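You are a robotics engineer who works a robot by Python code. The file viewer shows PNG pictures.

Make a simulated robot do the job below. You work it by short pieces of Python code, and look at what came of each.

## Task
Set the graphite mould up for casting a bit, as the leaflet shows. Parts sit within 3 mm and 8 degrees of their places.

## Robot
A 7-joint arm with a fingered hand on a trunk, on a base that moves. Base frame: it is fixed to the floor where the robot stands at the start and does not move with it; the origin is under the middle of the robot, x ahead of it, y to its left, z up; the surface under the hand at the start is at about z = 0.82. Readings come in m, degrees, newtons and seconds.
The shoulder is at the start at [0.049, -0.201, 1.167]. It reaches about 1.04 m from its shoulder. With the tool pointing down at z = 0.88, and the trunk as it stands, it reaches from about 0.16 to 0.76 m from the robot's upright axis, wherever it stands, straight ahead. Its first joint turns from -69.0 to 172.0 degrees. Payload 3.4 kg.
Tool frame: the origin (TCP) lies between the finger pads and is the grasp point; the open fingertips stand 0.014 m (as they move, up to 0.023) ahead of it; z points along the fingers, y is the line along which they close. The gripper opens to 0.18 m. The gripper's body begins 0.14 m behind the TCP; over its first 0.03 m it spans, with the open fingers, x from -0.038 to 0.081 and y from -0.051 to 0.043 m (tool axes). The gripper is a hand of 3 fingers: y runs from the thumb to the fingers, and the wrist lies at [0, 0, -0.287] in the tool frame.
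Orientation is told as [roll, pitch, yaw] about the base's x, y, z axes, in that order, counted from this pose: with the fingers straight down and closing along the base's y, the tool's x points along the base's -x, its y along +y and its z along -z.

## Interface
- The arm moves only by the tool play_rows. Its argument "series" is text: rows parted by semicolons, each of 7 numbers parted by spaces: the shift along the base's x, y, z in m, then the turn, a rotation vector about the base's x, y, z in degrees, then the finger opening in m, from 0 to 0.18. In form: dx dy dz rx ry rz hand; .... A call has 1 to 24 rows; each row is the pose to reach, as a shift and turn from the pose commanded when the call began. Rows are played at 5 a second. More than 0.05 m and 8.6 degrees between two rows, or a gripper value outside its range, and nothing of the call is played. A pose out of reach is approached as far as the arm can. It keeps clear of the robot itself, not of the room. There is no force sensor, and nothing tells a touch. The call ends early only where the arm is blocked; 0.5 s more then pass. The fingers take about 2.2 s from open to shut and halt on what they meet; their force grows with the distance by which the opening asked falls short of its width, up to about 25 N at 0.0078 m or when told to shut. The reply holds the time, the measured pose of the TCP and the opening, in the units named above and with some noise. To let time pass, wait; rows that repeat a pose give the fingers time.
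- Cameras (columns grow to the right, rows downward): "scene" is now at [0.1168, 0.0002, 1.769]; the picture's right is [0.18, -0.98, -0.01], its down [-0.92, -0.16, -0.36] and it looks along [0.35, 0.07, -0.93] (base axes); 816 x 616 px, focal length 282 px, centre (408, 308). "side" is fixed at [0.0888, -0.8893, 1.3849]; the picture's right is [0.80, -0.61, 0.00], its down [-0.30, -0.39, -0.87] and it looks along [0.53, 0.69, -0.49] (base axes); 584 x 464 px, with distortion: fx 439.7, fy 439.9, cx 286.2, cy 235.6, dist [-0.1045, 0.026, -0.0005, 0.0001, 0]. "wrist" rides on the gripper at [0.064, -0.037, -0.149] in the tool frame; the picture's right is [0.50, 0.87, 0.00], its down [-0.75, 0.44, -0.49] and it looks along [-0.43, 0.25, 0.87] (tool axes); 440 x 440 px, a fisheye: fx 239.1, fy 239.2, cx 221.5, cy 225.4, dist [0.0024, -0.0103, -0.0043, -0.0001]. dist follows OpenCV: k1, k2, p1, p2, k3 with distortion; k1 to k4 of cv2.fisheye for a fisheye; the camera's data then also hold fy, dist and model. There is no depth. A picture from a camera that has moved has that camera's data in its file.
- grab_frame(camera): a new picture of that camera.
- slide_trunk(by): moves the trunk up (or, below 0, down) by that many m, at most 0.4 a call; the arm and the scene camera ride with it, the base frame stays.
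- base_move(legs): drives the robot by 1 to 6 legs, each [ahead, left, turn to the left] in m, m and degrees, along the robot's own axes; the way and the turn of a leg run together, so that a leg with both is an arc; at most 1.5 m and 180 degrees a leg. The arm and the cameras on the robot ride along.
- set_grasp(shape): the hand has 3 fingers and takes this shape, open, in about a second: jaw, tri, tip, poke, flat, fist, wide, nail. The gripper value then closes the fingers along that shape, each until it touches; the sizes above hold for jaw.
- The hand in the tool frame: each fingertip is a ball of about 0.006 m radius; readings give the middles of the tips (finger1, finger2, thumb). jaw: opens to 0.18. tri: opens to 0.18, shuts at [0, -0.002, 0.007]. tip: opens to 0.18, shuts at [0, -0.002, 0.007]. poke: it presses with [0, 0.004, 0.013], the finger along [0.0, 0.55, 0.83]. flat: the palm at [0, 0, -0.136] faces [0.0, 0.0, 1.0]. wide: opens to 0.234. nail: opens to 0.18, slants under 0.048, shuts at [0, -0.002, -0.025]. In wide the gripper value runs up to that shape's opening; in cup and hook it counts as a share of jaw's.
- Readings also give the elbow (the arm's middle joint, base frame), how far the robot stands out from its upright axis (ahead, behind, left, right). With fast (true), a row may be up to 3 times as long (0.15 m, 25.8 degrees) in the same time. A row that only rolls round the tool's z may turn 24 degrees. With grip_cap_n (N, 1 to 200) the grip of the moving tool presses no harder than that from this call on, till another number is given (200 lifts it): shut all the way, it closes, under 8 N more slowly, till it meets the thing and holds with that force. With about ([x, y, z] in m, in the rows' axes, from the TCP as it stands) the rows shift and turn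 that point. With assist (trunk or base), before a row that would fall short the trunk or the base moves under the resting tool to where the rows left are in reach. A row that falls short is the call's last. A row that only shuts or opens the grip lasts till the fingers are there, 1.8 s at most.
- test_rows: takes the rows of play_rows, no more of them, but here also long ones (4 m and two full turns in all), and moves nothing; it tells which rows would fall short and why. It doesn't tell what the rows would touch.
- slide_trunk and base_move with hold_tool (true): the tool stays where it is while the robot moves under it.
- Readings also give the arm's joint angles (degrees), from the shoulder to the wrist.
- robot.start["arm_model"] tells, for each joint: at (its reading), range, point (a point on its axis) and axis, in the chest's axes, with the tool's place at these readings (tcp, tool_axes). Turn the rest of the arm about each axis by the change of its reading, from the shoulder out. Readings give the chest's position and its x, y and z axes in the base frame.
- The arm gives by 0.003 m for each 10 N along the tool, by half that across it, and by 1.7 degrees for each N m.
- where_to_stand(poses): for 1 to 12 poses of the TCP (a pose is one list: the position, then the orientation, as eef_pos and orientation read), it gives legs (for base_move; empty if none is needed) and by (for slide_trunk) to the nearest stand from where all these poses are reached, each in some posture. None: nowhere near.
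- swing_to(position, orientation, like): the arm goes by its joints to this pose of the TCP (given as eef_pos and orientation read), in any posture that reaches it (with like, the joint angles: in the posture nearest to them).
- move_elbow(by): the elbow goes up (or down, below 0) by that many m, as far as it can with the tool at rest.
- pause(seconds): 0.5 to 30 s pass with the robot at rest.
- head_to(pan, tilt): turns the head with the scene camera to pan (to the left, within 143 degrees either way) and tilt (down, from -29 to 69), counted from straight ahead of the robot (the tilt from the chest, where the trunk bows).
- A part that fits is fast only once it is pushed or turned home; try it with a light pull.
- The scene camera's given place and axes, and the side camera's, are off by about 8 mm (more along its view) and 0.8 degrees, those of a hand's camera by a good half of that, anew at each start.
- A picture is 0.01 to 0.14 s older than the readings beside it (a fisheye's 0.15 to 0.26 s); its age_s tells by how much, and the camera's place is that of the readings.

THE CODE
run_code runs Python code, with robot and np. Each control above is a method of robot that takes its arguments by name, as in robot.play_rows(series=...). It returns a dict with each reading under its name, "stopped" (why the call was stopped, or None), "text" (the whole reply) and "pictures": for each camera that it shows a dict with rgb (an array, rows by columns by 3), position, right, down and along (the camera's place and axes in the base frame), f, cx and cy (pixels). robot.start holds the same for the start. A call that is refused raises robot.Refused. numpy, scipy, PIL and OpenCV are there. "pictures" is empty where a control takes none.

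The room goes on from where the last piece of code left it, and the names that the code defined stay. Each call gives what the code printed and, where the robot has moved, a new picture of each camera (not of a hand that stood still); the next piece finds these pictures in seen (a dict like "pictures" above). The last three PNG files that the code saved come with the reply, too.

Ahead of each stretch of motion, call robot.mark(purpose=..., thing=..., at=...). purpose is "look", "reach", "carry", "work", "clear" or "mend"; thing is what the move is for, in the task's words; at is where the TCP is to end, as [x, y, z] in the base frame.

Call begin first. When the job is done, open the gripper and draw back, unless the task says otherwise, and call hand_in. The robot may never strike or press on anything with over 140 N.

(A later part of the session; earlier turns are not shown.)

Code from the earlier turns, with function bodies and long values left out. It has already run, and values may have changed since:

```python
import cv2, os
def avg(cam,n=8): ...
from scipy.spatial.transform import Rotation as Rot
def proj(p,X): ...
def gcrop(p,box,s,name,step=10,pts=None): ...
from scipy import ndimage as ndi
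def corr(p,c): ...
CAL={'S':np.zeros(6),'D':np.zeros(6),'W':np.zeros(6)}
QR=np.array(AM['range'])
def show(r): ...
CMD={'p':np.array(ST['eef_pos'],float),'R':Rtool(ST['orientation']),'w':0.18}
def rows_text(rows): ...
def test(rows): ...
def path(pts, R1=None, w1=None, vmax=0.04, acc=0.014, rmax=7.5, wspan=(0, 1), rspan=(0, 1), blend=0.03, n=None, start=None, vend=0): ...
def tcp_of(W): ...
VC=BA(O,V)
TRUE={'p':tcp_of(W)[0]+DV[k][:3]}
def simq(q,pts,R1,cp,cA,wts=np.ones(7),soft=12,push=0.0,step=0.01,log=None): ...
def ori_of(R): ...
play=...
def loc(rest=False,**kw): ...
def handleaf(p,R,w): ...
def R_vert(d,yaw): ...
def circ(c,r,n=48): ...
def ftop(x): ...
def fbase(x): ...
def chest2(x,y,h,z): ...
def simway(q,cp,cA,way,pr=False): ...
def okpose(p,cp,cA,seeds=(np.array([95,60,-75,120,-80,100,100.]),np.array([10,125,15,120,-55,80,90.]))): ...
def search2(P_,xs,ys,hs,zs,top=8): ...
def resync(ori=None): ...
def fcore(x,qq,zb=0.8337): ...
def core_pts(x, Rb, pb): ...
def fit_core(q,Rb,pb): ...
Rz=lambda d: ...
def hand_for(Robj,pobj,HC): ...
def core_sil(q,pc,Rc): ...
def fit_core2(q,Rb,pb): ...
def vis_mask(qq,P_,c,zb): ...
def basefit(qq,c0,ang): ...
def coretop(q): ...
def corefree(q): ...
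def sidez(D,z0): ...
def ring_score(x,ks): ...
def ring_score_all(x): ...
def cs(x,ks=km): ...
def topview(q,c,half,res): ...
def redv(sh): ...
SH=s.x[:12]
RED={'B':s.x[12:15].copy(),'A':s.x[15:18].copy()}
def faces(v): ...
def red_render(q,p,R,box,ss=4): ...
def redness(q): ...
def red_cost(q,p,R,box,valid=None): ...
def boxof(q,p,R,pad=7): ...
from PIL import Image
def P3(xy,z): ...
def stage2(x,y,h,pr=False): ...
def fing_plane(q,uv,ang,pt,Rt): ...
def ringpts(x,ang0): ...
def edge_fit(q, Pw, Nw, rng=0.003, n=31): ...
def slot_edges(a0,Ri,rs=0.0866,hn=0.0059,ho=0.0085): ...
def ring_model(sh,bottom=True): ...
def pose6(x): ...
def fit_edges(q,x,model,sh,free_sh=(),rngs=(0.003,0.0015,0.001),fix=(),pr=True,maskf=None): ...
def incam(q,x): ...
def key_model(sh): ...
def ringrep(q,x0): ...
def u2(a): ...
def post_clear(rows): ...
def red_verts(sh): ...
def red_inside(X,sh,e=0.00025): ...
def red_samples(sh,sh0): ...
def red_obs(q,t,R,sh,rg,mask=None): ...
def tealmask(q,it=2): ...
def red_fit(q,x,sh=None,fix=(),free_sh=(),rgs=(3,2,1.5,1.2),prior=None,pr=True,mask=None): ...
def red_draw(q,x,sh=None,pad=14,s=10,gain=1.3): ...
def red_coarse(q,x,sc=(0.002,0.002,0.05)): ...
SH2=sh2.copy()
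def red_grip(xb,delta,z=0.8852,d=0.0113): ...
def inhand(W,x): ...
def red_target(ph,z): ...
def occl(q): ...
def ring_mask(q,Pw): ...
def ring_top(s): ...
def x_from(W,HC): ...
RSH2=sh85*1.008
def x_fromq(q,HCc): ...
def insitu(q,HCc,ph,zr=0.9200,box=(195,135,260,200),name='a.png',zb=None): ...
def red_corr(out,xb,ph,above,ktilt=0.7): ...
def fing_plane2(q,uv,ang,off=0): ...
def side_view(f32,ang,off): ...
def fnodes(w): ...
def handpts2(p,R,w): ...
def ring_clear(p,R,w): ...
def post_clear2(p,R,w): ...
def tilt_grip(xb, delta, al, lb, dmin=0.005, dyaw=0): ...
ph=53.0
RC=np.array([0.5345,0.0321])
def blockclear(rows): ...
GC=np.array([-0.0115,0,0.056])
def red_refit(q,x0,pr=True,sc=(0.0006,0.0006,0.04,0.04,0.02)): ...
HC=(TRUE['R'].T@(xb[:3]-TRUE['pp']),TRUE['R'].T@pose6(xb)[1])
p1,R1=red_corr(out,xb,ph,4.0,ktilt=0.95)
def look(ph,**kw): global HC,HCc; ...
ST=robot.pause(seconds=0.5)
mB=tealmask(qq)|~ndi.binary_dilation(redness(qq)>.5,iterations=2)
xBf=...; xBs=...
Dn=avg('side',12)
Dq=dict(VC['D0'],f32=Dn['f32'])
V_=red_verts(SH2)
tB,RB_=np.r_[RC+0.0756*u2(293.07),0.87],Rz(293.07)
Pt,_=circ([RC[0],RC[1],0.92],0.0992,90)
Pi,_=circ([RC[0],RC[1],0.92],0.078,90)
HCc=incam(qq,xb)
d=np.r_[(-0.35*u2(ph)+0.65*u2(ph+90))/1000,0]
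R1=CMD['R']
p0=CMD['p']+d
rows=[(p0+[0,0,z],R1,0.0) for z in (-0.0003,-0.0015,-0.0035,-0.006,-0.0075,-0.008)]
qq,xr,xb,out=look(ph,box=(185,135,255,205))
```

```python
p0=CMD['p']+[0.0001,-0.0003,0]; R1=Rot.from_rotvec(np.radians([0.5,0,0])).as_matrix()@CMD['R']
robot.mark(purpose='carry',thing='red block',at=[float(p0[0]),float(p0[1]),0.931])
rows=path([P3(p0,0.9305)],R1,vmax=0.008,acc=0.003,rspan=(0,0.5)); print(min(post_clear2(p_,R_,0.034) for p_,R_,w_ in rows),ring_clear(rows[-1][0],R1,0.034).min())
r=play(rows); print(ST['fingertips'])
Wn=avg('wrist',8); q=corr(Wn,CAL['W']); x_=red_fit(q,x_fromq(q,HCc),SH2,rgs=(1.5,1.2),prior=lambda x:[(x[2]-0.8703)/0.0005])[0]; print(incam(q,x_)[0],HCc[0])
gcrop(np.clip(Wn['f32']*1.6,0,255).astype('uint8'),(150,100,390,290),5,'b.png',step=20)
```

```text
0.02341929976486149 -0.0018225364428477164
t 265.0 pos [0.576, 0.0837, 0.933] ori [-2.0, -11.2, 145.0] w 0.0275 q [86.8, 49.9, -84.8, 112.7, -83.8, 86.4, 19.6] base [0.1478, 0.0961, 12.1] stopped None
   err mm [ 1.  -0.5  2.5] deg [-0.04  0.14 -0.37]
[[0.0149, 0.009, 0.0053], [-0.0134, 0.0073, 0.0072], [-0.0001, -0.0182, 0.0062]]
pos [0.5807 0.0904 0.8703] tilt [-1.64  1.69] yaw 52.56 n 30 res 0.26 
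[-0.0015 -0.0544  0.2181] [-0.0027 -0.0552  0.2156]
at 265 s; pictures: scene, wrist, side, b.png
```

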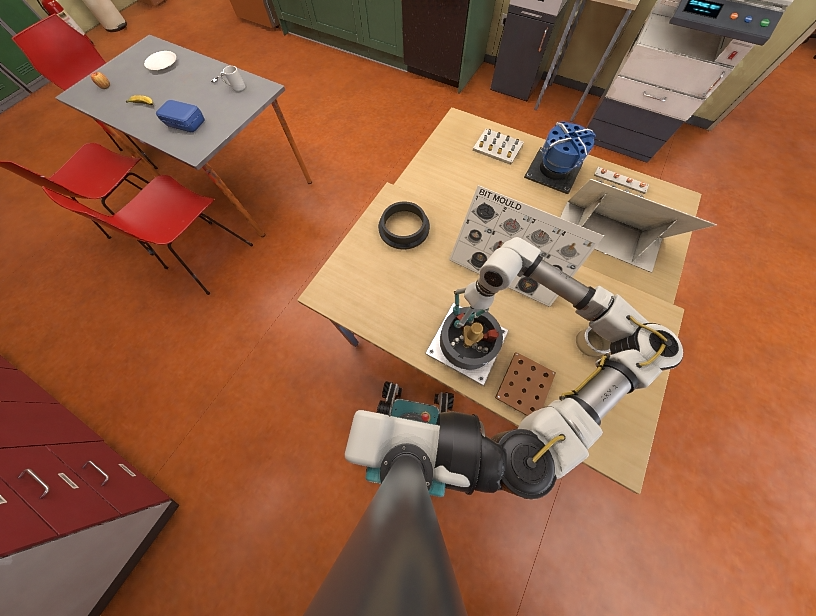

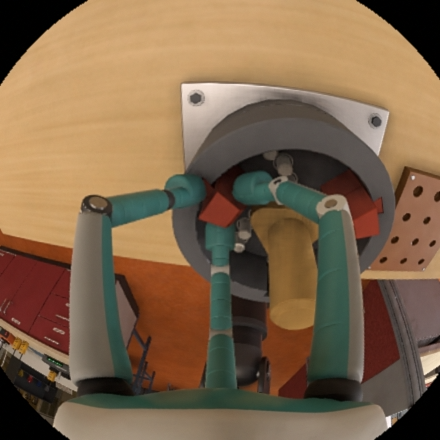

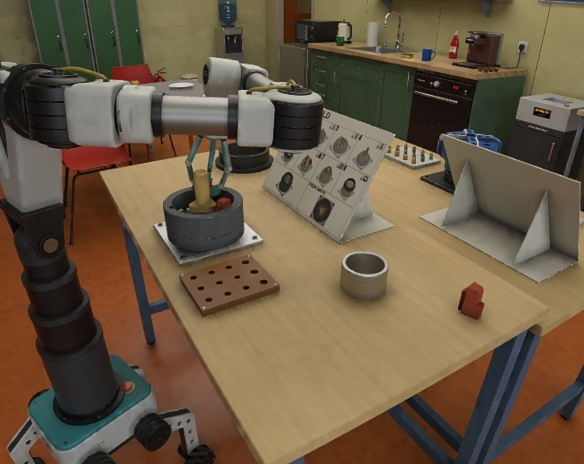

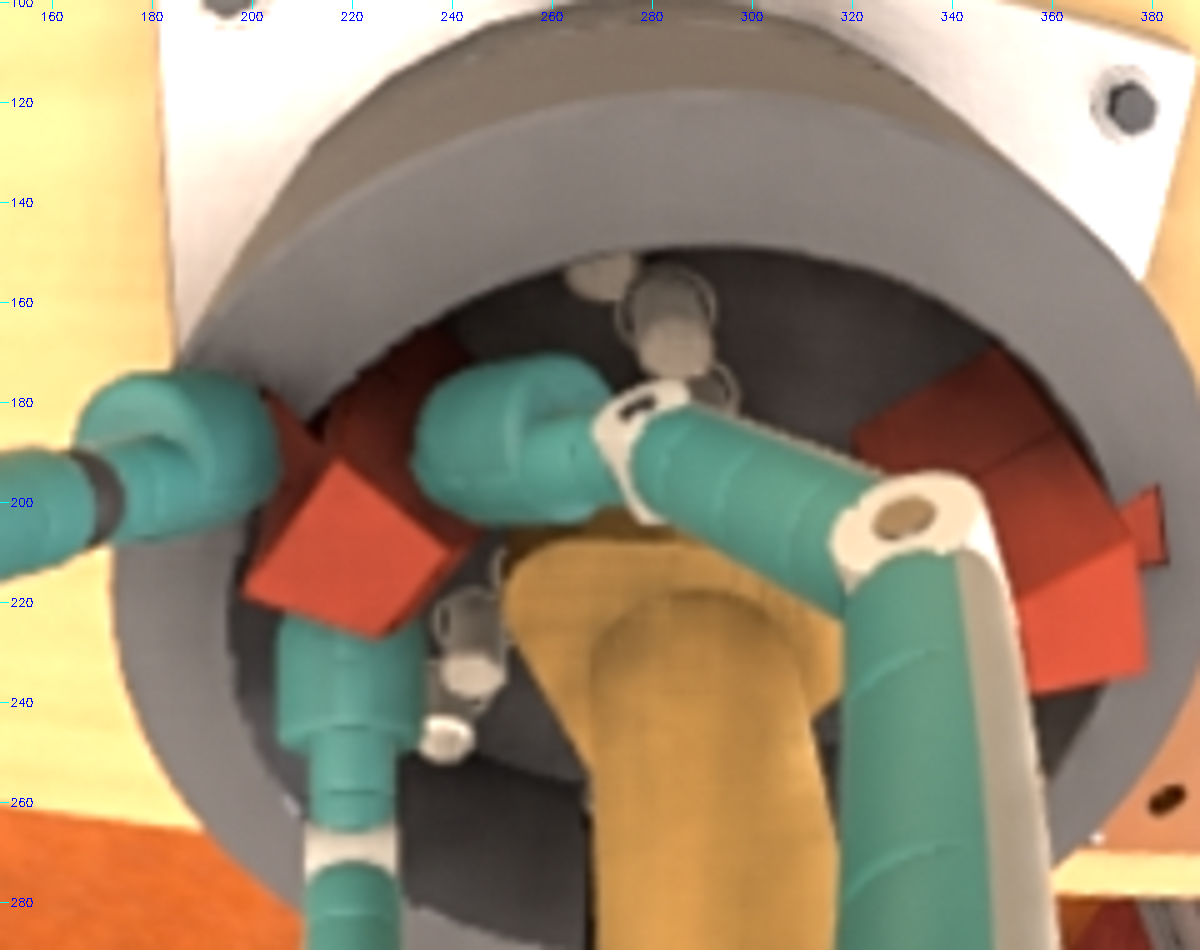

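```python
cp0=np.array(ST['chest position']); cA0=np.array(ST['chest axes']); qn=np.array(ST['joint angles'])
# refine C from the side camera and the scene camera
Dn=avg('side',12); Dq=dict(VC['D0'],f32=Dn['f32'])
xC=red_coarse(Dq,np.r_[RED['C'][:2],0.8197,0,0,RED['C'][2]]); print(xC,np.degrees(xC[5]))
xC2,_=red_fit(Dq,xC,SH2,fix=(2,3,4),rgs=(1.5,1.2,1.2)); Image.fromarray(red_draw(Dq,xC2,SH2,s=14)).save('a.png')
xC=np.r_[RED['C'][:2],0.8197,0,0,xC2[5]]
def simpath(q,way):
    for n,p,R in way:
        lg=[]; q,e=simq(q,[p],R,cp0,cA0,soft=25,step=0.02,log=lg); m=min(min((a-QR[:,0]).min(),(QR[:,1]-a).min()) for a,b in lg); print('  ',n,q.round(0),round(m,1),round(e,4))
    return q
for al in (5,7):
    gC,RCc,wC,Bl=tilt_grip(xC,90,al,55,dmin=0.0053); print(al,gC,ori_of(RCc),((0.0652-Bl[:,2])*1000).round(1))
    HC_=(RCc.T@(xC[:3]-gC),RCc.T@Rz(np.degrees(xC[5]))); ph_,Rh_=hand_for(Rz(173),np.r_[RC+0.0756*u2(173),0.87],HC_)
    simpath(qn,[('up',P3(CMD['p'],1.01),CMD['R']),('Ch',gC+[-0.03,0.03,0.08],RCc),('Ch',gC+[0,0,0.03],RCc),('C',gC,RCc),('Cu',gC+[-0.03,0.03,0.09],RCc),('m',P3(ph_,1.02),Rh_),('m',ph_,Rh_),('m',P3(ph_,1.0),Rh_)])
```

```text
[ 0.8017 -0.5644  0.8197  0.      0.      1.6025] 91.8152707909103
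pos [ 0.801  -0.5644  0.8197] tilt [0. 0.] yaw 93.23 n 116 res 0.12 
5 [ 0.8041 -0.5743  0.8845] [2.872774716448785, 4.094046680932553, -176.67198155271535] [7.7 7.5 5.3]
   up [ 93.  49. -81. 112. -76.  93.  21.] 22.1 0.0
   Ch [  93.   79.  -82.   46.  -96.   91. -114.] 15.4 0.0
   Ch [  88.   70.  -83.   26.  -93.   84. -125.] 23.8 0.0
   C [  83.   69.  -82.   25.  -90.   81. -126.] 22.9 0.0
   Cu [  94.   79.  -82.   46.  -97.   92. -114.] 23.1 0.0
   m [ 99.  53. -78. 138. -79.  95. -75.] 6.4 0.0
   m [ 90.  53. -85. 140. -93.  90. -75.] 4.1 0.0
   m [ 97.  53. -80. 138. -82.  94. -75.] 4.3 0.0
7 [ 0.8039 -0.5742  0.8839] [4.028480069105933, 5.729353671829328, -176.5730162116441] [8.7 8.4 5.3]
   up [ 93.  49. -81. 112. -76.  93.  21.] 22.1 0.0
   Ch [  92.   81.  -82.   50.  -96.   89. -112.] 15.6 0.0
   Ch [  87.   73.  -83.   32.  -92.   82. -122.] 28.8 0.0
   C [  83.   72.  -83.   31.  -89.   79. -122.] 29.1 0.0
   Cu [  94.   81.  -82.   50.  -97.   90. -113.] 25.1 0.0
   m [100.  54. -78. 139. -80.  94. -75.] 4.9 0.0
   m [ 90.  55. -85. 142. -94.  88. -74.] 2.5 0.0
   m [ 97.  54. -80. 140. -83.  92. -75.] 2.7 0.0
at 265 s; pictures: a.png
```

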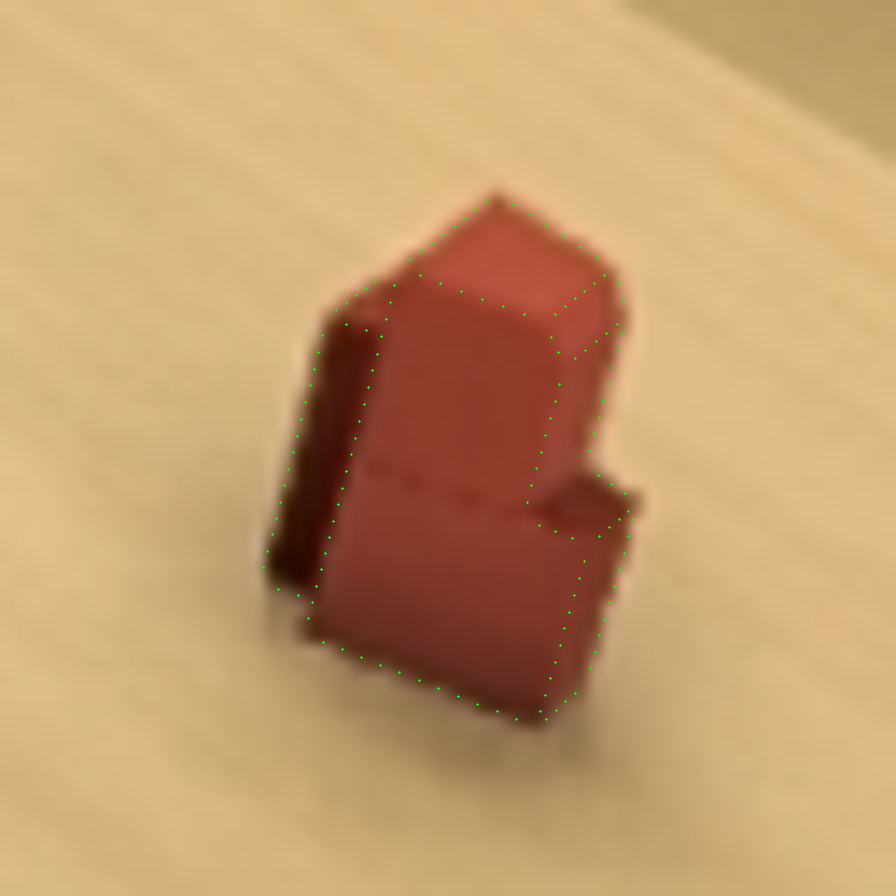

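```python
xC=np.array([0.8025,-0.5635,0.8197,0,0,np.radians(93.2)])
gC,RCc,wC,Bl=tilt_grip(xC,90,4,55,dmin=0.0053); hv=gC+[0,0,0.032]
p0=CMD['p']+[0,0,0.003]; R0=CMD['R'].copy()
rel_rows=[(CMD['p']+[0,0,0.002],R0,0.02),(p0,R0,0.035)]
rows=path([P3(p0,1.015),P3((0.66,-0.16),1.01),P3(hv+[-0.015,0.03,0],0.97),hv],RCc,0.055,blend=[0.04,0.1,0.04],vmax=0.046,acc=0.013,rspan=(0.15,0.85),wspan=(0.3,0.7),start=rel_rows[-1])
print(len(rows),round(min(post_clear2(*r_) for r_ in rows),4),min(handleaf(*r_) for r_ in rows))
t_=robot.test_rows(series=rows_text(rows))['text']; print(t_)
assert 'every row' in t_
robot.mark(purpose='clear',thing='red block',at=[float(p0[0]),float(p0[1]),0.98])
r=play(rel_rows); print(ST['fingertips'])
Wr=avg('wrist',6)
robot.mark(purpose='reach',thing='red block',at=[float(v) for v in gC])
r=play(rows); print(ST['fingertips'])
W=avg('wrist',8); q=VC['Ch']=corr(W,CAL['W'])
x0=red_coarse(q,xC); xC2,_=red_fit(q,x0,SH2,fix=(2,3,4)); xC3,_=red_fit(q,xC2,SH2,fix=(3,4))
Image.fromarray(red_draw(q,xC2,SH2,pad=30,s=8)).save('a.png')
Dn=avg('side',12); Dq=dict(VC['D0'],f32=Dn['f32'])
pts=[np.r_[RC+0.0756*u2(a),0.87]+np.array([V_[k] for k in ('TO+','TO-','TI+','TI-','LI+','LI-')])@Rz(a).T for a in (53,293)]
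gcrop(np.clip(Dn['f32']*1.6,0,255).astype('uint8'),(185,165,250,225),16,'c.png',step=10,pts=proj(Dq,np.vstack(pts+[Pt,Pi])))
```

```text
22 0.016 0.14299854206680251
every row is in reach
fingertips at the last pose, as now bent (base frame): [[0.818, -0.584, 0.912], [0.79, -0.584, 0.909], [0.802, -0.558, 0.91]]
t 265.9 pos [0.5744, 0.0841, 0.9337] ori [-1.9, -11.3, 145.0] w 0.0324 q [86.8, 49.8, -84.8, 112.8, -83.7, 86.6, 19.8] base [0.1477, 0.0962, 12.1] stopped None
   err mm [-0.6 -0.1  0.2] deg [-0.06  0.28 -0.35]
[[0.0173, 0.0106, 0.0069], [-0.0172, 0.0089, 0.0065], [-0.0002, -0.0189, 0.0046]]
t 271.5 pos [0.8027, -0.5768, 0.9161] ori [2.3, 3.1, -176.8] w 0.0534 q [86.3, 68.5, -76.2, 24.0, -98.3, 86.8, -126.0] base [0.1478, 0.0962, 12.1] stopped None
   err mm [-0.1 -1.5 -0.7] deg [-0.01  0.18 -0.07]
[[0.029, 0.0166, 0.0068], [-0.0283, 0.0162, 0.0073], [0.0001, -0.0328, 0.0069]]
pos [ 0.8027 -0.5643  0.8197] tilt [0. 0.] yaw 93.45 n 121 res 0.21 
pos [ 0.8033 -0.5639  0.822 ] tilt [0. 0.] yaw 93.21 n 120 res 0.17
at 272 s; pictures: scene, wrist, side, a.png, c.png
```

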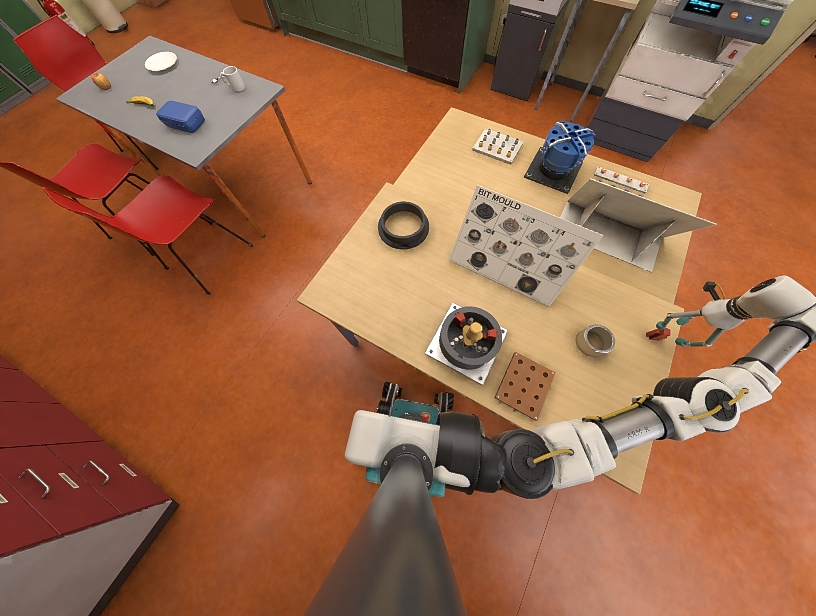

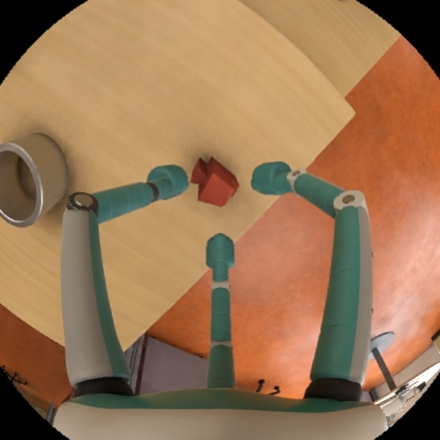

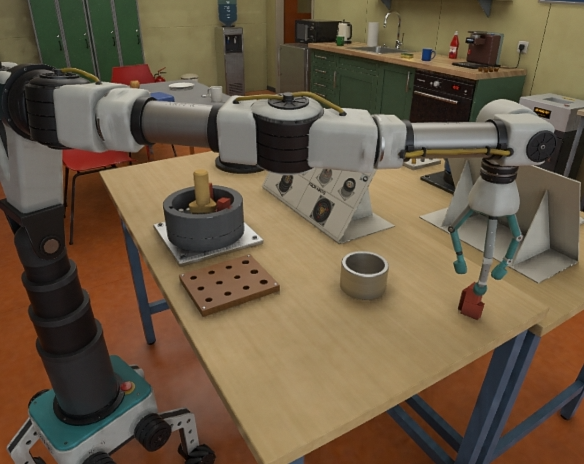

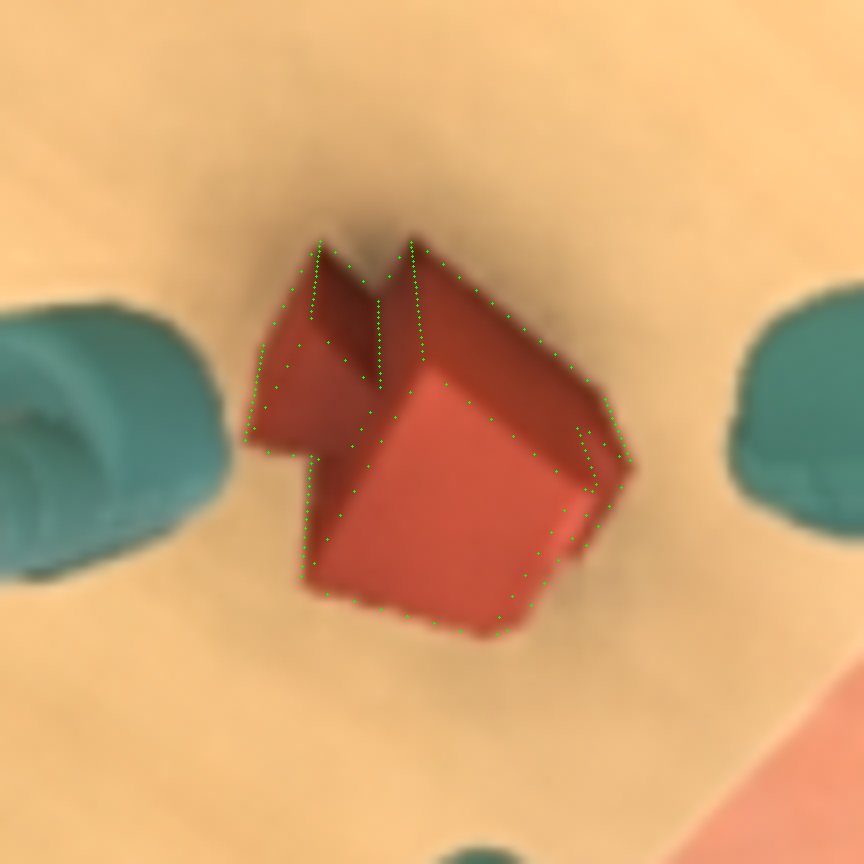

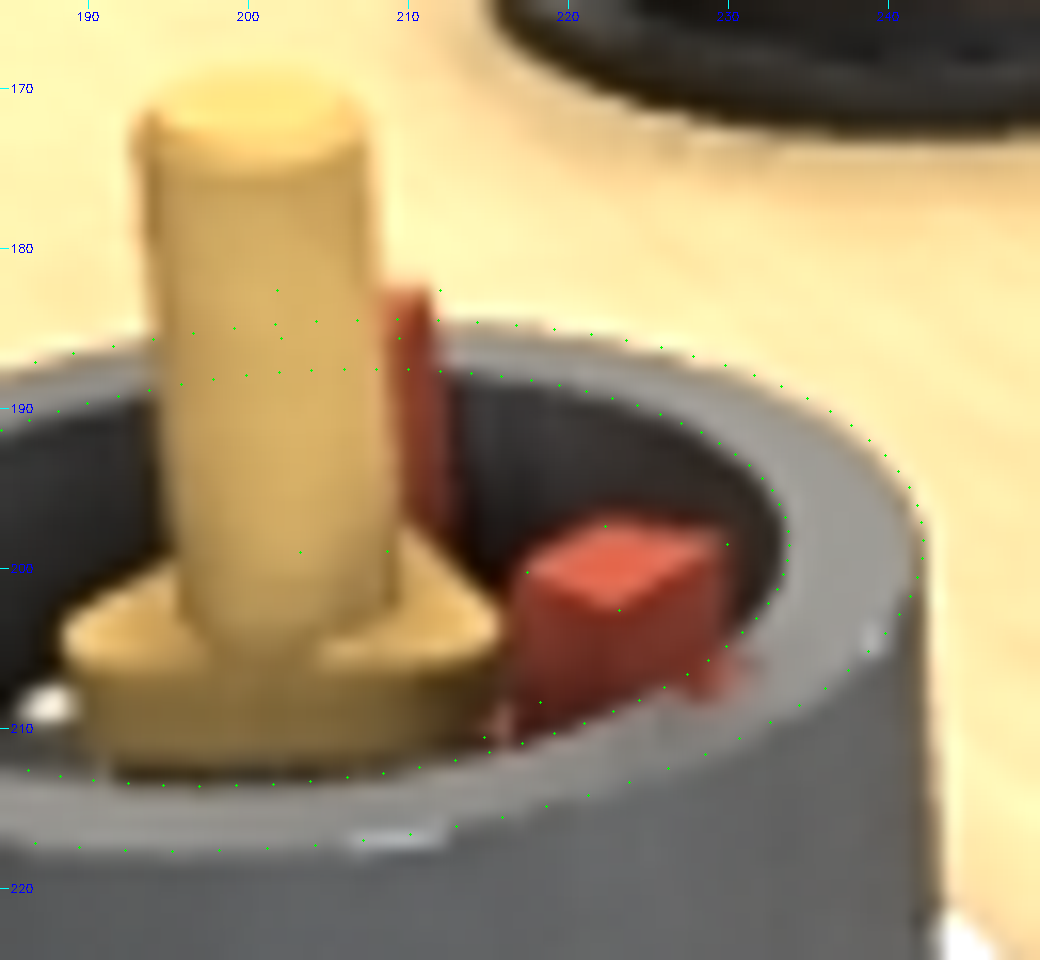

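```python
off=(CMD['p']-tcp_of(W)[0])*[1,1,0]; print(off)
xC=np.array([0.8030,-0.5641,0.8207,0,0,np.radians(93.3)])
gC,RCc,wC,Bl=tilt_grip(xC,90,4,55,dmin=0.0053); gC=gC+off
robot.mark(purpose='reach',thing='red block',at=[float(v) for v in gC])
rows=path([gC+[0,0,0.016],gC],RCc,0.04,blend=0.006,vmax=0.013,acc=0.007)+[(gC,RCc,0.0)]
r=play(rows,grip_cap_n=14); print(ST['fingertips'])
W=avg('wrist',8); q=VC['Cg']=corr(W,CAL['W'])
xg,_=red_fit(q,xC,SH2,prior=lambda x:[(x[2]-0.8210)/0.0005])
Image.fromarray(red_draw(q,xg,SH2,pad=25,s=9)).save('a.png')
```

```text
[-0.0012  0.0004  0.    ]
t 274.2 pos [0.8018, -0.5763, 0.8843] ori [2.2, 2.9, -176.8] w 0.0227 q [81.7, 68.0, -75.3, 23.4, -95.8, 83.8, -126.1] base [0.1477, 0.0962, 12.1] stopped None
   err mm [-0.3 -0.8 -1.5] deg [ 0.07  0.38 -0.16]
[[0.0148, 0.0073, 0.0061], [-0.0124, 0.0074, 0.007], [-0.0002, -0.0146, 0.0053]]
pos [ 0.8033 -0.5645  0.821 ] tilt [-0.4   0.13] yaw 93.31 n 80 res 0.16
at 274 s; pictures: scene, wrist, side, a.png
```

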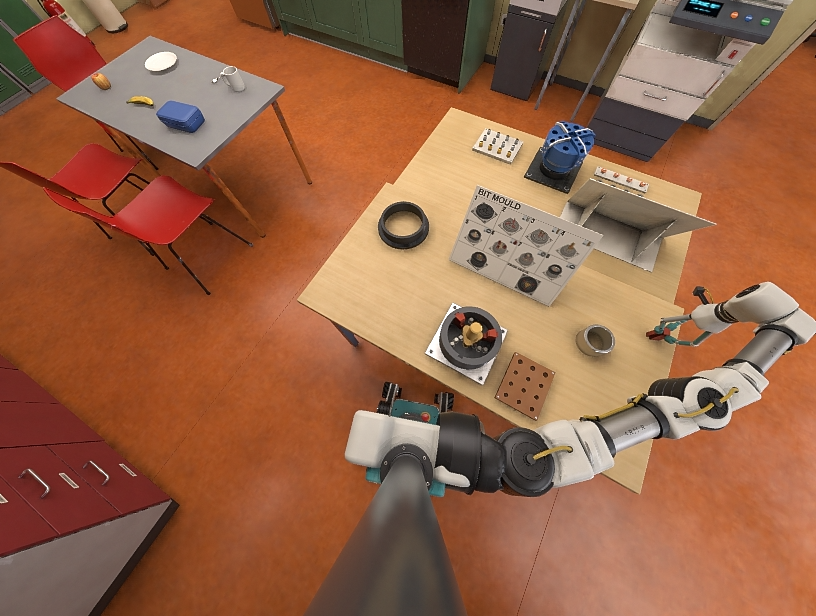

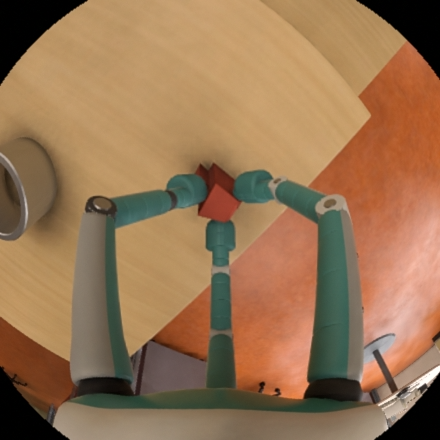

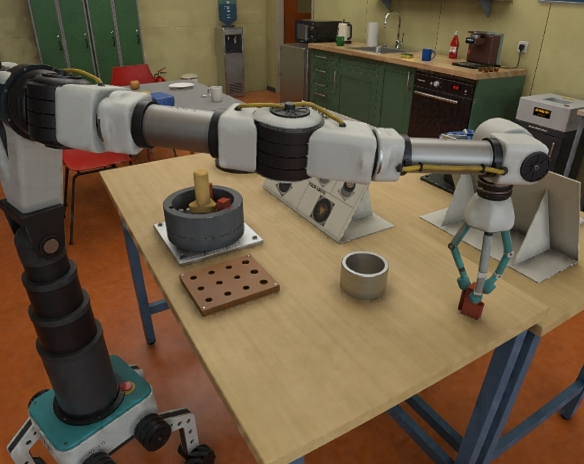

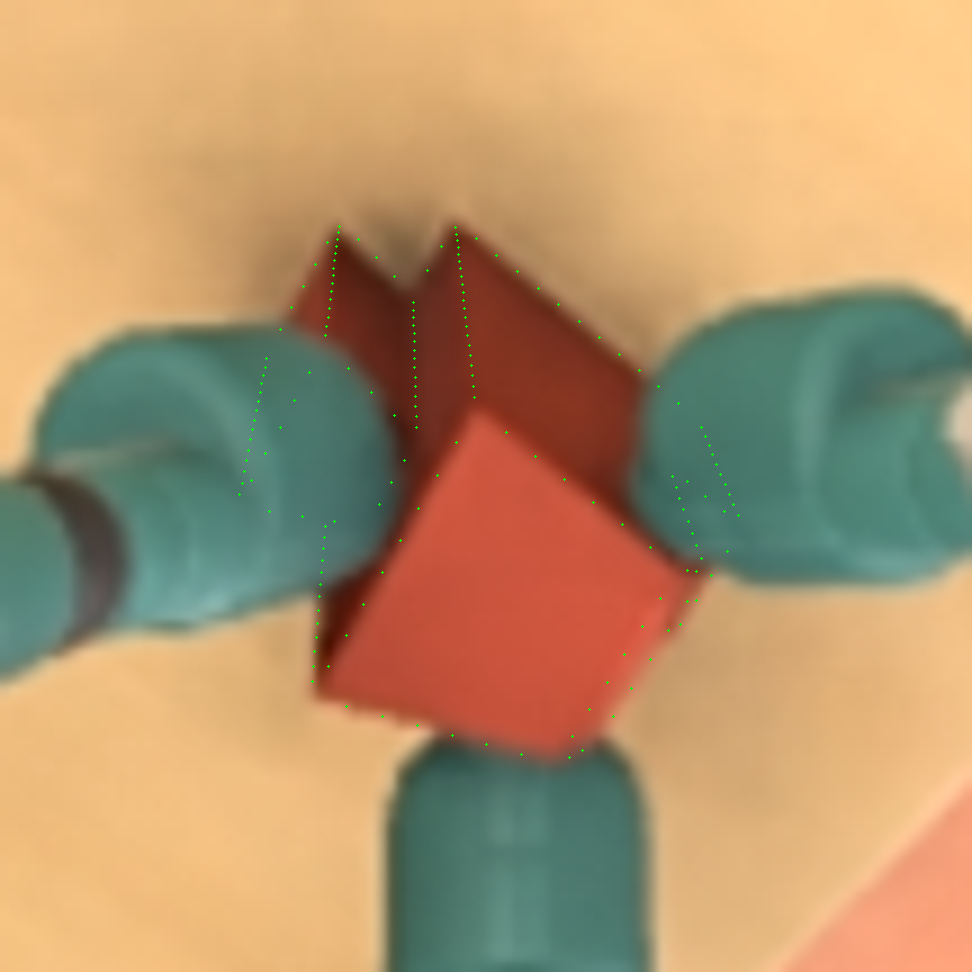

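```python
HC=inhand(W,xg); HCc=incam(q,xg); ph=173.0
OFF=np.array([-0.001,0.0005,0.0003])
pt_,Rt_=red_target(ph,0.927); ph_,Rh_=hand_for(Rt_,pt_,HC); ph_=ph_-OFF; print(ph_,ori_of(Rh_))
p0=CMD['p']
pts=[p0+[-0.004,0.004,0.08],P3((0.62,-0.20),1.02),P3((0.49,-0.005),1.02),P3(ph_,1.015),ph_]
rows=path(pts,Rh_,blend=[0.05,0.1,0.03,0.014],vmax=0.046,acc=0.013,rspan=(0.12,0.8))
print(len(rows),min(post_clear2(p_,R_,0.025) for p_,R_,w_ in rows),min(handleaf(*r_) for r_ in rows)); test(rows)
print(blockclear(rows))
qn=np.array(ST['joint angles']); 
for p_,R_,w_ in rows:
    qn,e=simq(qn,[p_],R_,cp0,cA0,soft=25,step=0.02); print(qn.round(0),round(e,4),round(float(np.linalg.norm(p_[:2]-[0.699,-0.375])),3))
```

```text
[0.4714 0.0384 0.9911] [1.8175884088563536, 3.1086649858918594, -97.05269478339997]
22 0.019214871086505634 0.1817106454040841
every row is in reach
fingertips at the last pose, as now bent (base frame): [[0.481, 0.052, 0.986], [0.477, 0.025, 0.984], [0.457, 0.041, 0.984]]
[(0.641, 0.827), (0.64, 0.846), (0.635, 0.877), (0.603, 0.904), (0.56, 0.911), (0.516, 0.917), (0.473, 0.923), (0.429, 0.929), (0.384, 0.934), (0.34, 0.94), (0.296, 0.946), (0.253, 0.95), (0.211, 0.953), (0.17, 0.955), (0.13, 0.956), (0.093, 0.956), (0.064, 0.956), (0.039, 0.955), (0.033, 0.953), (0.041, 0.944), (0.041, 0.931), (0.041, 0.927)]
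[  82.   68.  -75.   23.  -96.   84. -127.] 0.0 0.225
[  85.   69.  -76.   24.  -97.   86. -126.] 0.0 0.224
[  89.   70.  -76.   27. -100.   89. -125.] 0.0 0.219
[  90.   76.  -76.   42.  -99.   93. -118.] 0.0 0.187
[  89.   81.  -76.   56.  -97.   94. -113.] 0.0 0.144
[  88.   85.  -76.   67.  -95.   95. -112.] 0.0 0.1
[  88.   87.  -76.   77.  -93.   95. -112.] 0.0 0.056
[  88.   89.  -76.   85.  -92.   96. -111.] 0.0 0.013
[  89.   90.  -75.   92.  -90.   97. -111.] 0.0 0.032
[  89.   90.  -75.   99.  -89.   97. -111.] 0.0 0.075
[  90.   90.  -74.  105.  -87.   98. -111.] 0.0 0.119
[  90.   89.  -74.  111.  -86.   99. -111.] 0.0 0.163
[  91.   87.  -73.  117.  -84.   99. -110.] 0.0 0.207
[  91.   84.  -73.  122.  -83.   99. -108.] 0.0 0.251
[  91.   80.  -73.  126.  -82.   99. -106.] 0.0 0.295
[  92.   75.  -73.  130.  -80.   99. -102.] 0.0 0.339
[ 93.  69. -73. 134. -79.  99. -95.] 0.0 0.383
[ 94.  62. -73. 136. -79.  99. -86.] 0.0 0.422
[ 94.  56. -74. 137. -79.  98. -79.] 0.0 0.452
[ 94.  52. -75. 137. -81.  97. -75.] 0.0 0.471
[ 93.  52. -76. 138. -83.  97. -75.] 0.0 0.472
[ 92.  52. -77. 138. -83.  96. -75.] 0.0 0.472
at 274 s; pictures: scene, wrist, side
```

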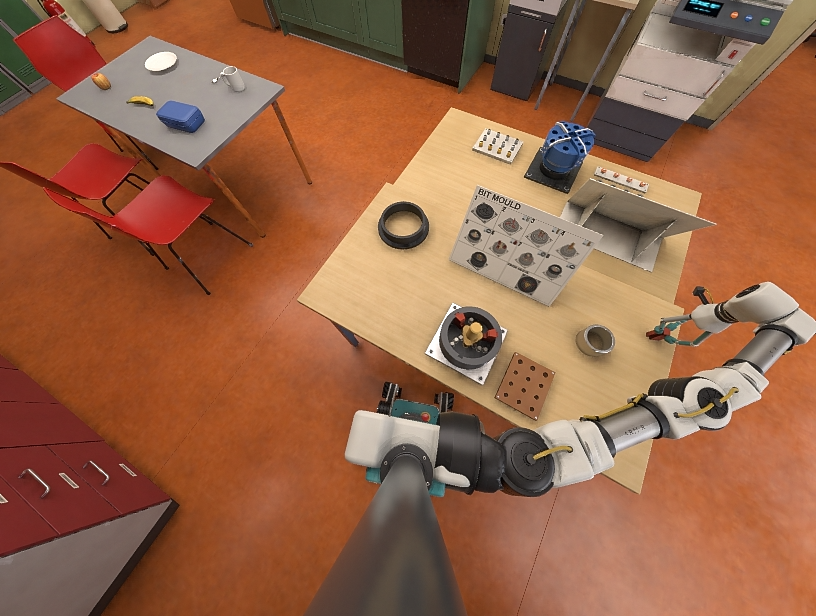

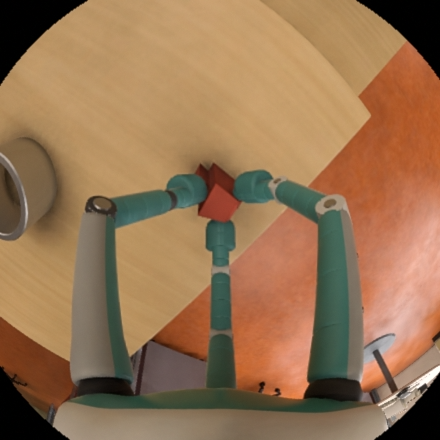

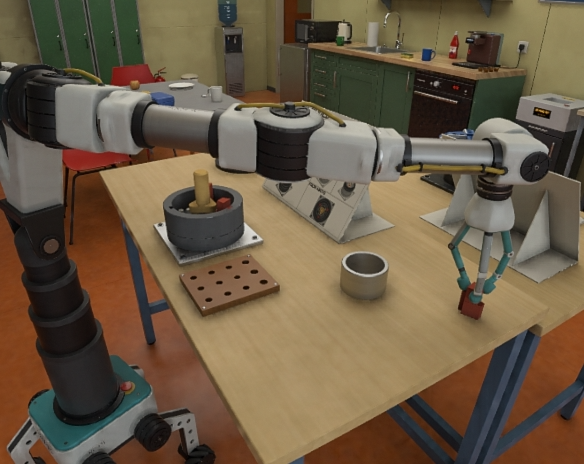

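```python
pts=[p0+[-0.004,0.004,0.08],P3((0.61,-0.20),1.02),P3((0.48,-0.016),1.02),P3(ph_,1.015),ph_]
rows=path(pts,Rh_,blend=[0.05,0.1,0.03,0.014],vmax=0.046,acc=0.012,rspan=(0.12,0.8))
print(len(rows),min(post_clear2(p_,R_,0.025) for p_,R_,w_ in rows),blockclear(rows)[-8:])
t_=robot.test_rows(series=rows_text(rows))['text']; assert 'every row' in t_, t_
robot.mark(purpose='carry',thing='red block',at=[float(ph_[0]),float(ph_[1]),0.935])
r=play(rows); print(ST['fingertips'])
Wn=avg('wrist',10); k,W2,q2=loc(rest=True); qq=dict(q2,f32=Wn['f32']); qq.pop('fm',None)
x1=red_refit(qq,x_fromq(qq,HCc)); print(HCc[0],incam(qq,x1)[0]); HCc=incam(qq,x1)
xr,xb,out=insitu(qq,HCc,ph,box=(180,135,270,235))
```

```text
22 0.024676895446931853 [(0.129, 0.956), (0.095, 0.956), (0.068, 0.956), (0.046, 0.955), (0.037, 0.952), (0.041, 0.943), (0.041, 0.931), (0.041, 0.927)]
t 279.7 pos [0.4723, 0.0381, 0.9915] ori [1.5, 3.2, -97.3] w 0.0216 q [97.0, 52.6, -81.4, 137.5, -82.1, 93.7, -75.2] base [0.1477, 0.0961, 12.1] stopped None
   err mm [ 0.9 -0.3  0.4] deg [ 0.13  0.3  -0.23]
[[0.0151, 0.009, 0.0067], [-0.0124, 0.0081, 0.0072], [-0.0006, -0.0134, 0.0058]]
W96 n 11 med res 0.14 bad [] tcp [0.4688 0.0403 0.993 ] -cmd [-2.6  1.9  1.9] -read [-3.5  2.2  1.5] rot [ 0.15  0.47 -0.28]
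sil [0.4593 0.0432 0.9287] [  1.73   0.13 176.7 ]
pos [0.4586 0.0444 0.929 ] tilt [1.6  1.26] yaw 173.32 n 79 res 0.15 
[-0.0146 -0.0486  0.2241] [-0.0129 -0.0493  0.2236]
pos [0.5336 0.0329 0.9206] tilt [0. 0.] yaw 291.12 sh [0.0992 0.078  0.0541 0.087  0.0061 0.0088] res [0.15, 0.27, None, 0.13] 111
pos [0.4586 0.0443 0.929 ] tilt [1.59 1.25] yaw 173.37 n 80 res 0.15 
rib: radial 75.9 tangential 0.6 mm, above ring 8.4, yaw 2.32, tilt (x,y) [1.59 1.25]
at 280 s; pictures: scene, wrist, side, a.png
```

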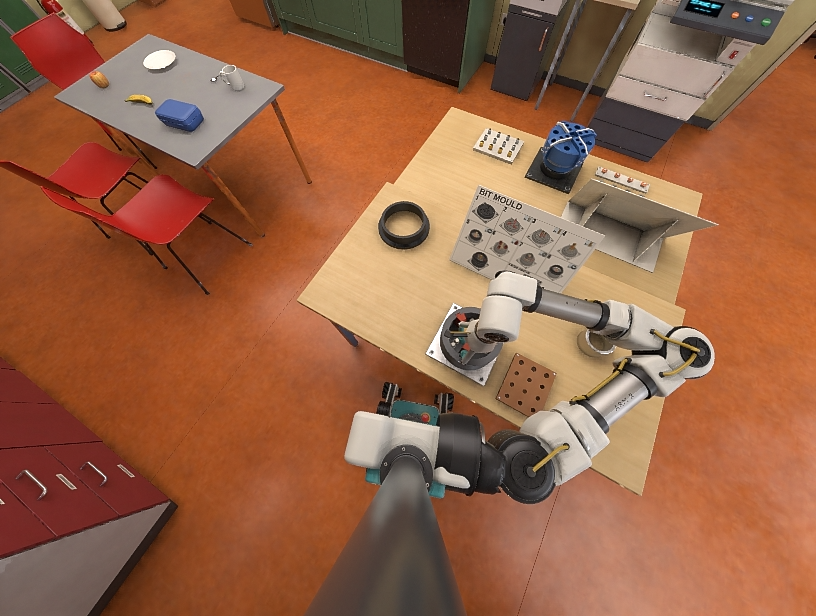

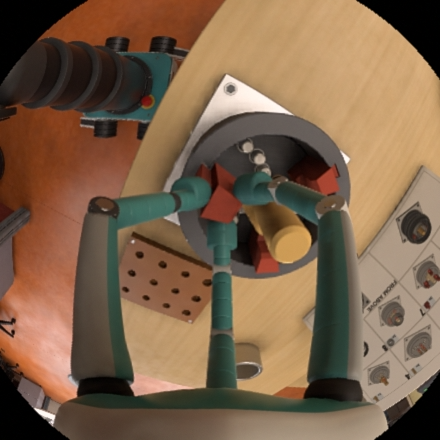

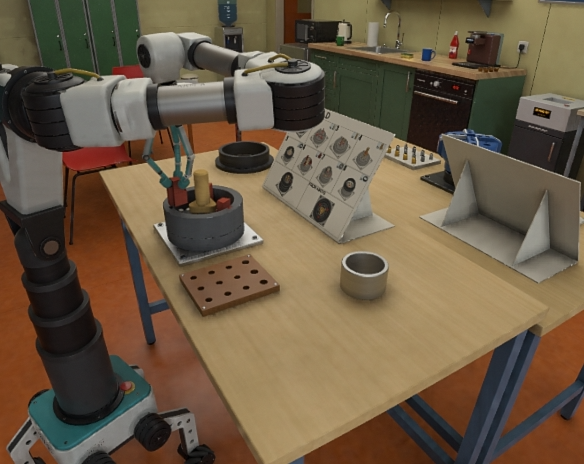

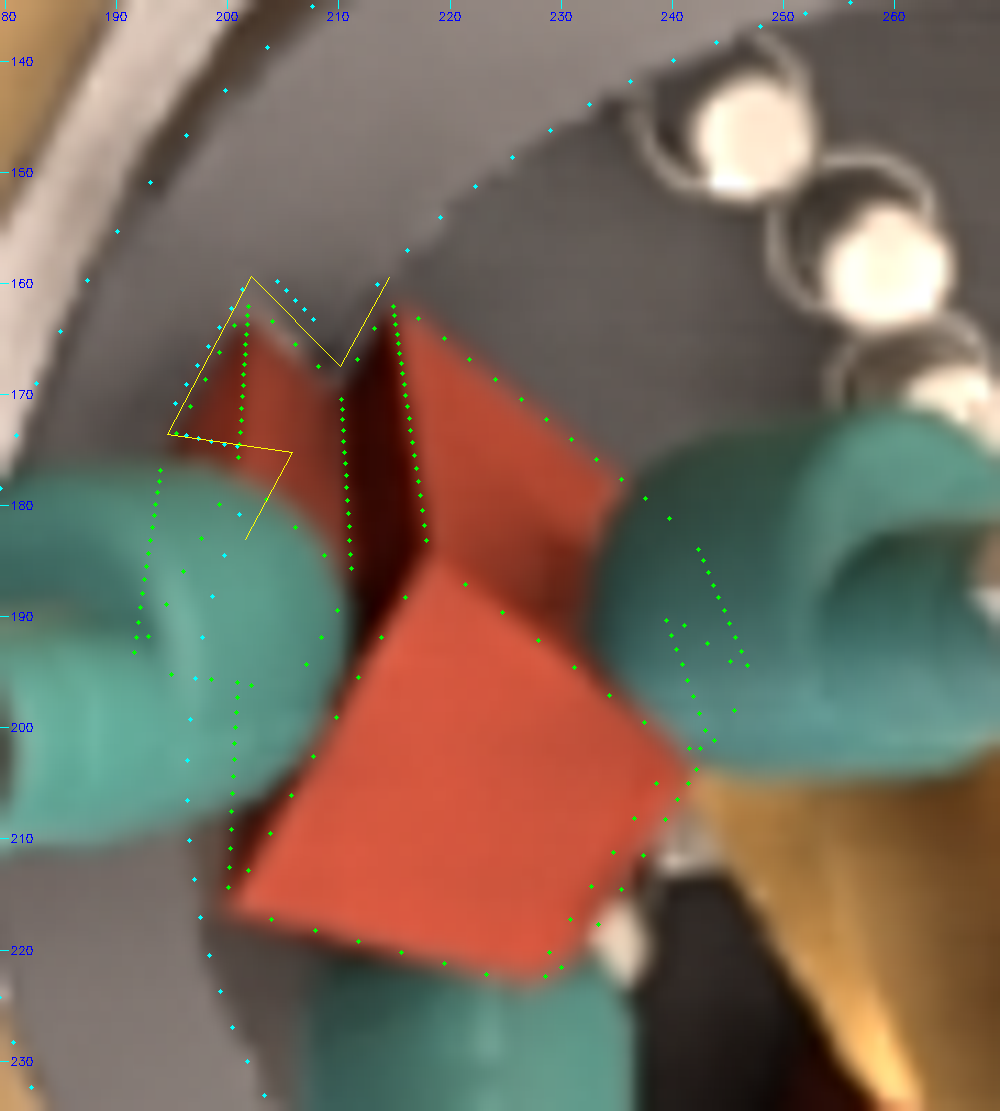

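```python
def insitu(q,HCc,ph,zr=0.9197,box=(195,135,260,200),name='a.png',zb=None,yaw=293.2):
    q.pop('oc',None)
    xr,_=fit_edges(q,[RC[0],RC[1],zr,0,0,np.radians(yaw)],ring_top,RSH2,fix=(2,3,4,5),maskf=ring_mask,rngs=(0.003,0.002),pr=False)
    xr,_=fit_edges(q,xr,ring_top,RSH2,fix=(3,4,5),maskf=ring_mask,rngs=(0.002,0.001,0.001))
    x0=x_fromq(q,HCc); zb=x0[2] if zb is None else zb
    xb,_=red_fit(q,x0,SH2,rgs=(1.5,1.2,1.2),prior=lambda x:[(x[2]-zb)/0.0005]); t,R=pose6(xb); a=np.degrees(xr[5])-293+ph; e=u2(a); n=u2(a+90); d=(t+R@[0.005,0,0])[:2]-xr[:2]
    out=np.array([(d@e-0.005)*1000,d@n*1000,(t[2]-xr[2])*1000,(np.degrees(xb[5])-a+180)%360-180])
    print('rib: radial %.1f tangential %.1f mm, above ring %.1f, yaw %.2f, tilt (x,y)'%tuple(out),np.degrees(xb[3:5]).round(2))
    P,_,_=ring_top(RSH2); tr,Rr=pose6(xr); Pr,_,_=red_samples(SH2,SH); vis=red_obs(q,t,R,SH2,1.2)[3]
    s=1000/(box[2]-box[0]); im=gcrop(np.clip(q['f32']*1.9,0,255).astype('uint8'),box,s,None,step=10)
    for pts,col in ((tr+P@Rr.T,(0,255,255)),(t+Pr[vis]@R.T,(0,255,0))):
        for u,v in proj(q,pts): cv2.circle(im,(int((u-box[0]+.5)*s),int((v-box[1]+.5)*s)),2,col,-1)
    V=red_verts(SH2); F=t+np.array([V[k] for k in ('BO+','NB+','RB+','RB-','NB-','BO-')])@R.T; F[:,2]=xr[2]
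    cv2.polylines(im,[((proj(q,F)-box[:2]+.5)*s).astype(np.int32)],False,(255,255,0),1)
    K=np.array([np.r_[xr[:2]+e*r_+n*w_,0.87] for r_,w_ in ((0.075,0.0045),(0.085,0.0045),(0.085,-0.0045),(0.075,-0.0045))])
    cv2.polylines(im,[((proj(q,K)-box[:2]+.5)*s).astype(np.int32)],True,(255,0,255),1)
    Image.fromarray(im).save(name)
    return xr,xb,out
xr,xb,out=insitu(qq,HCc,ph,box=(185,145,230,190))
gcrop(np.clip(qq['f32']*2.2,0,255).astype('uint8'),(185,145,230,190),22,'b.png',step=10)
mB=tealmask(qq)|~ndi.binary_dilation(redness(qq)>.5,iterations=2)
for a in (53.2,293.2):
    x_,_=red_fit(qq,np.r_[RC+0.0756*u2(a),0.871,0,0,np.radians(a)],SH2,fix=(2,3,4),rgs=(2,1.3,1.2),mask=mB); d=x_[:2]-xr[:2]; print(np.linalg.norm(d),np.degrees(np.arctan2(d[1],d[0]))%360)
```

```text
pos [0.5337 0.0329 0.92  ] tilt [0. 0.] yaw 293.2 sh [0.0992 0.078  0.0541 0.087  0.0061 0.0088] res [0.19, 0.3, None, 0.58] 126
pos [0.4586 0.0443 0.929 ] tilt [1.59 1.25] yaw 173.37 n 80 res 0.15 
rib: radial 75.9 tangential -2.5 mm, above ring 9.0, yaw 0.17, tilt (x,y) [1.59 1.25]
pos [0.5788 0.0927 0.871 ] tilt [0. 0.] yaw 53.15 n 72 res 0.19 
0.07491481171304366 52.94799221664272
pos [ 0.5635 -0.0374  0.871 ] tilt [0. 0.] yaw 292.06 n 67 res 0.15 
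0.07637421761789173 292.9519239648178
at 280 s; pictures: a.png, b.png
```

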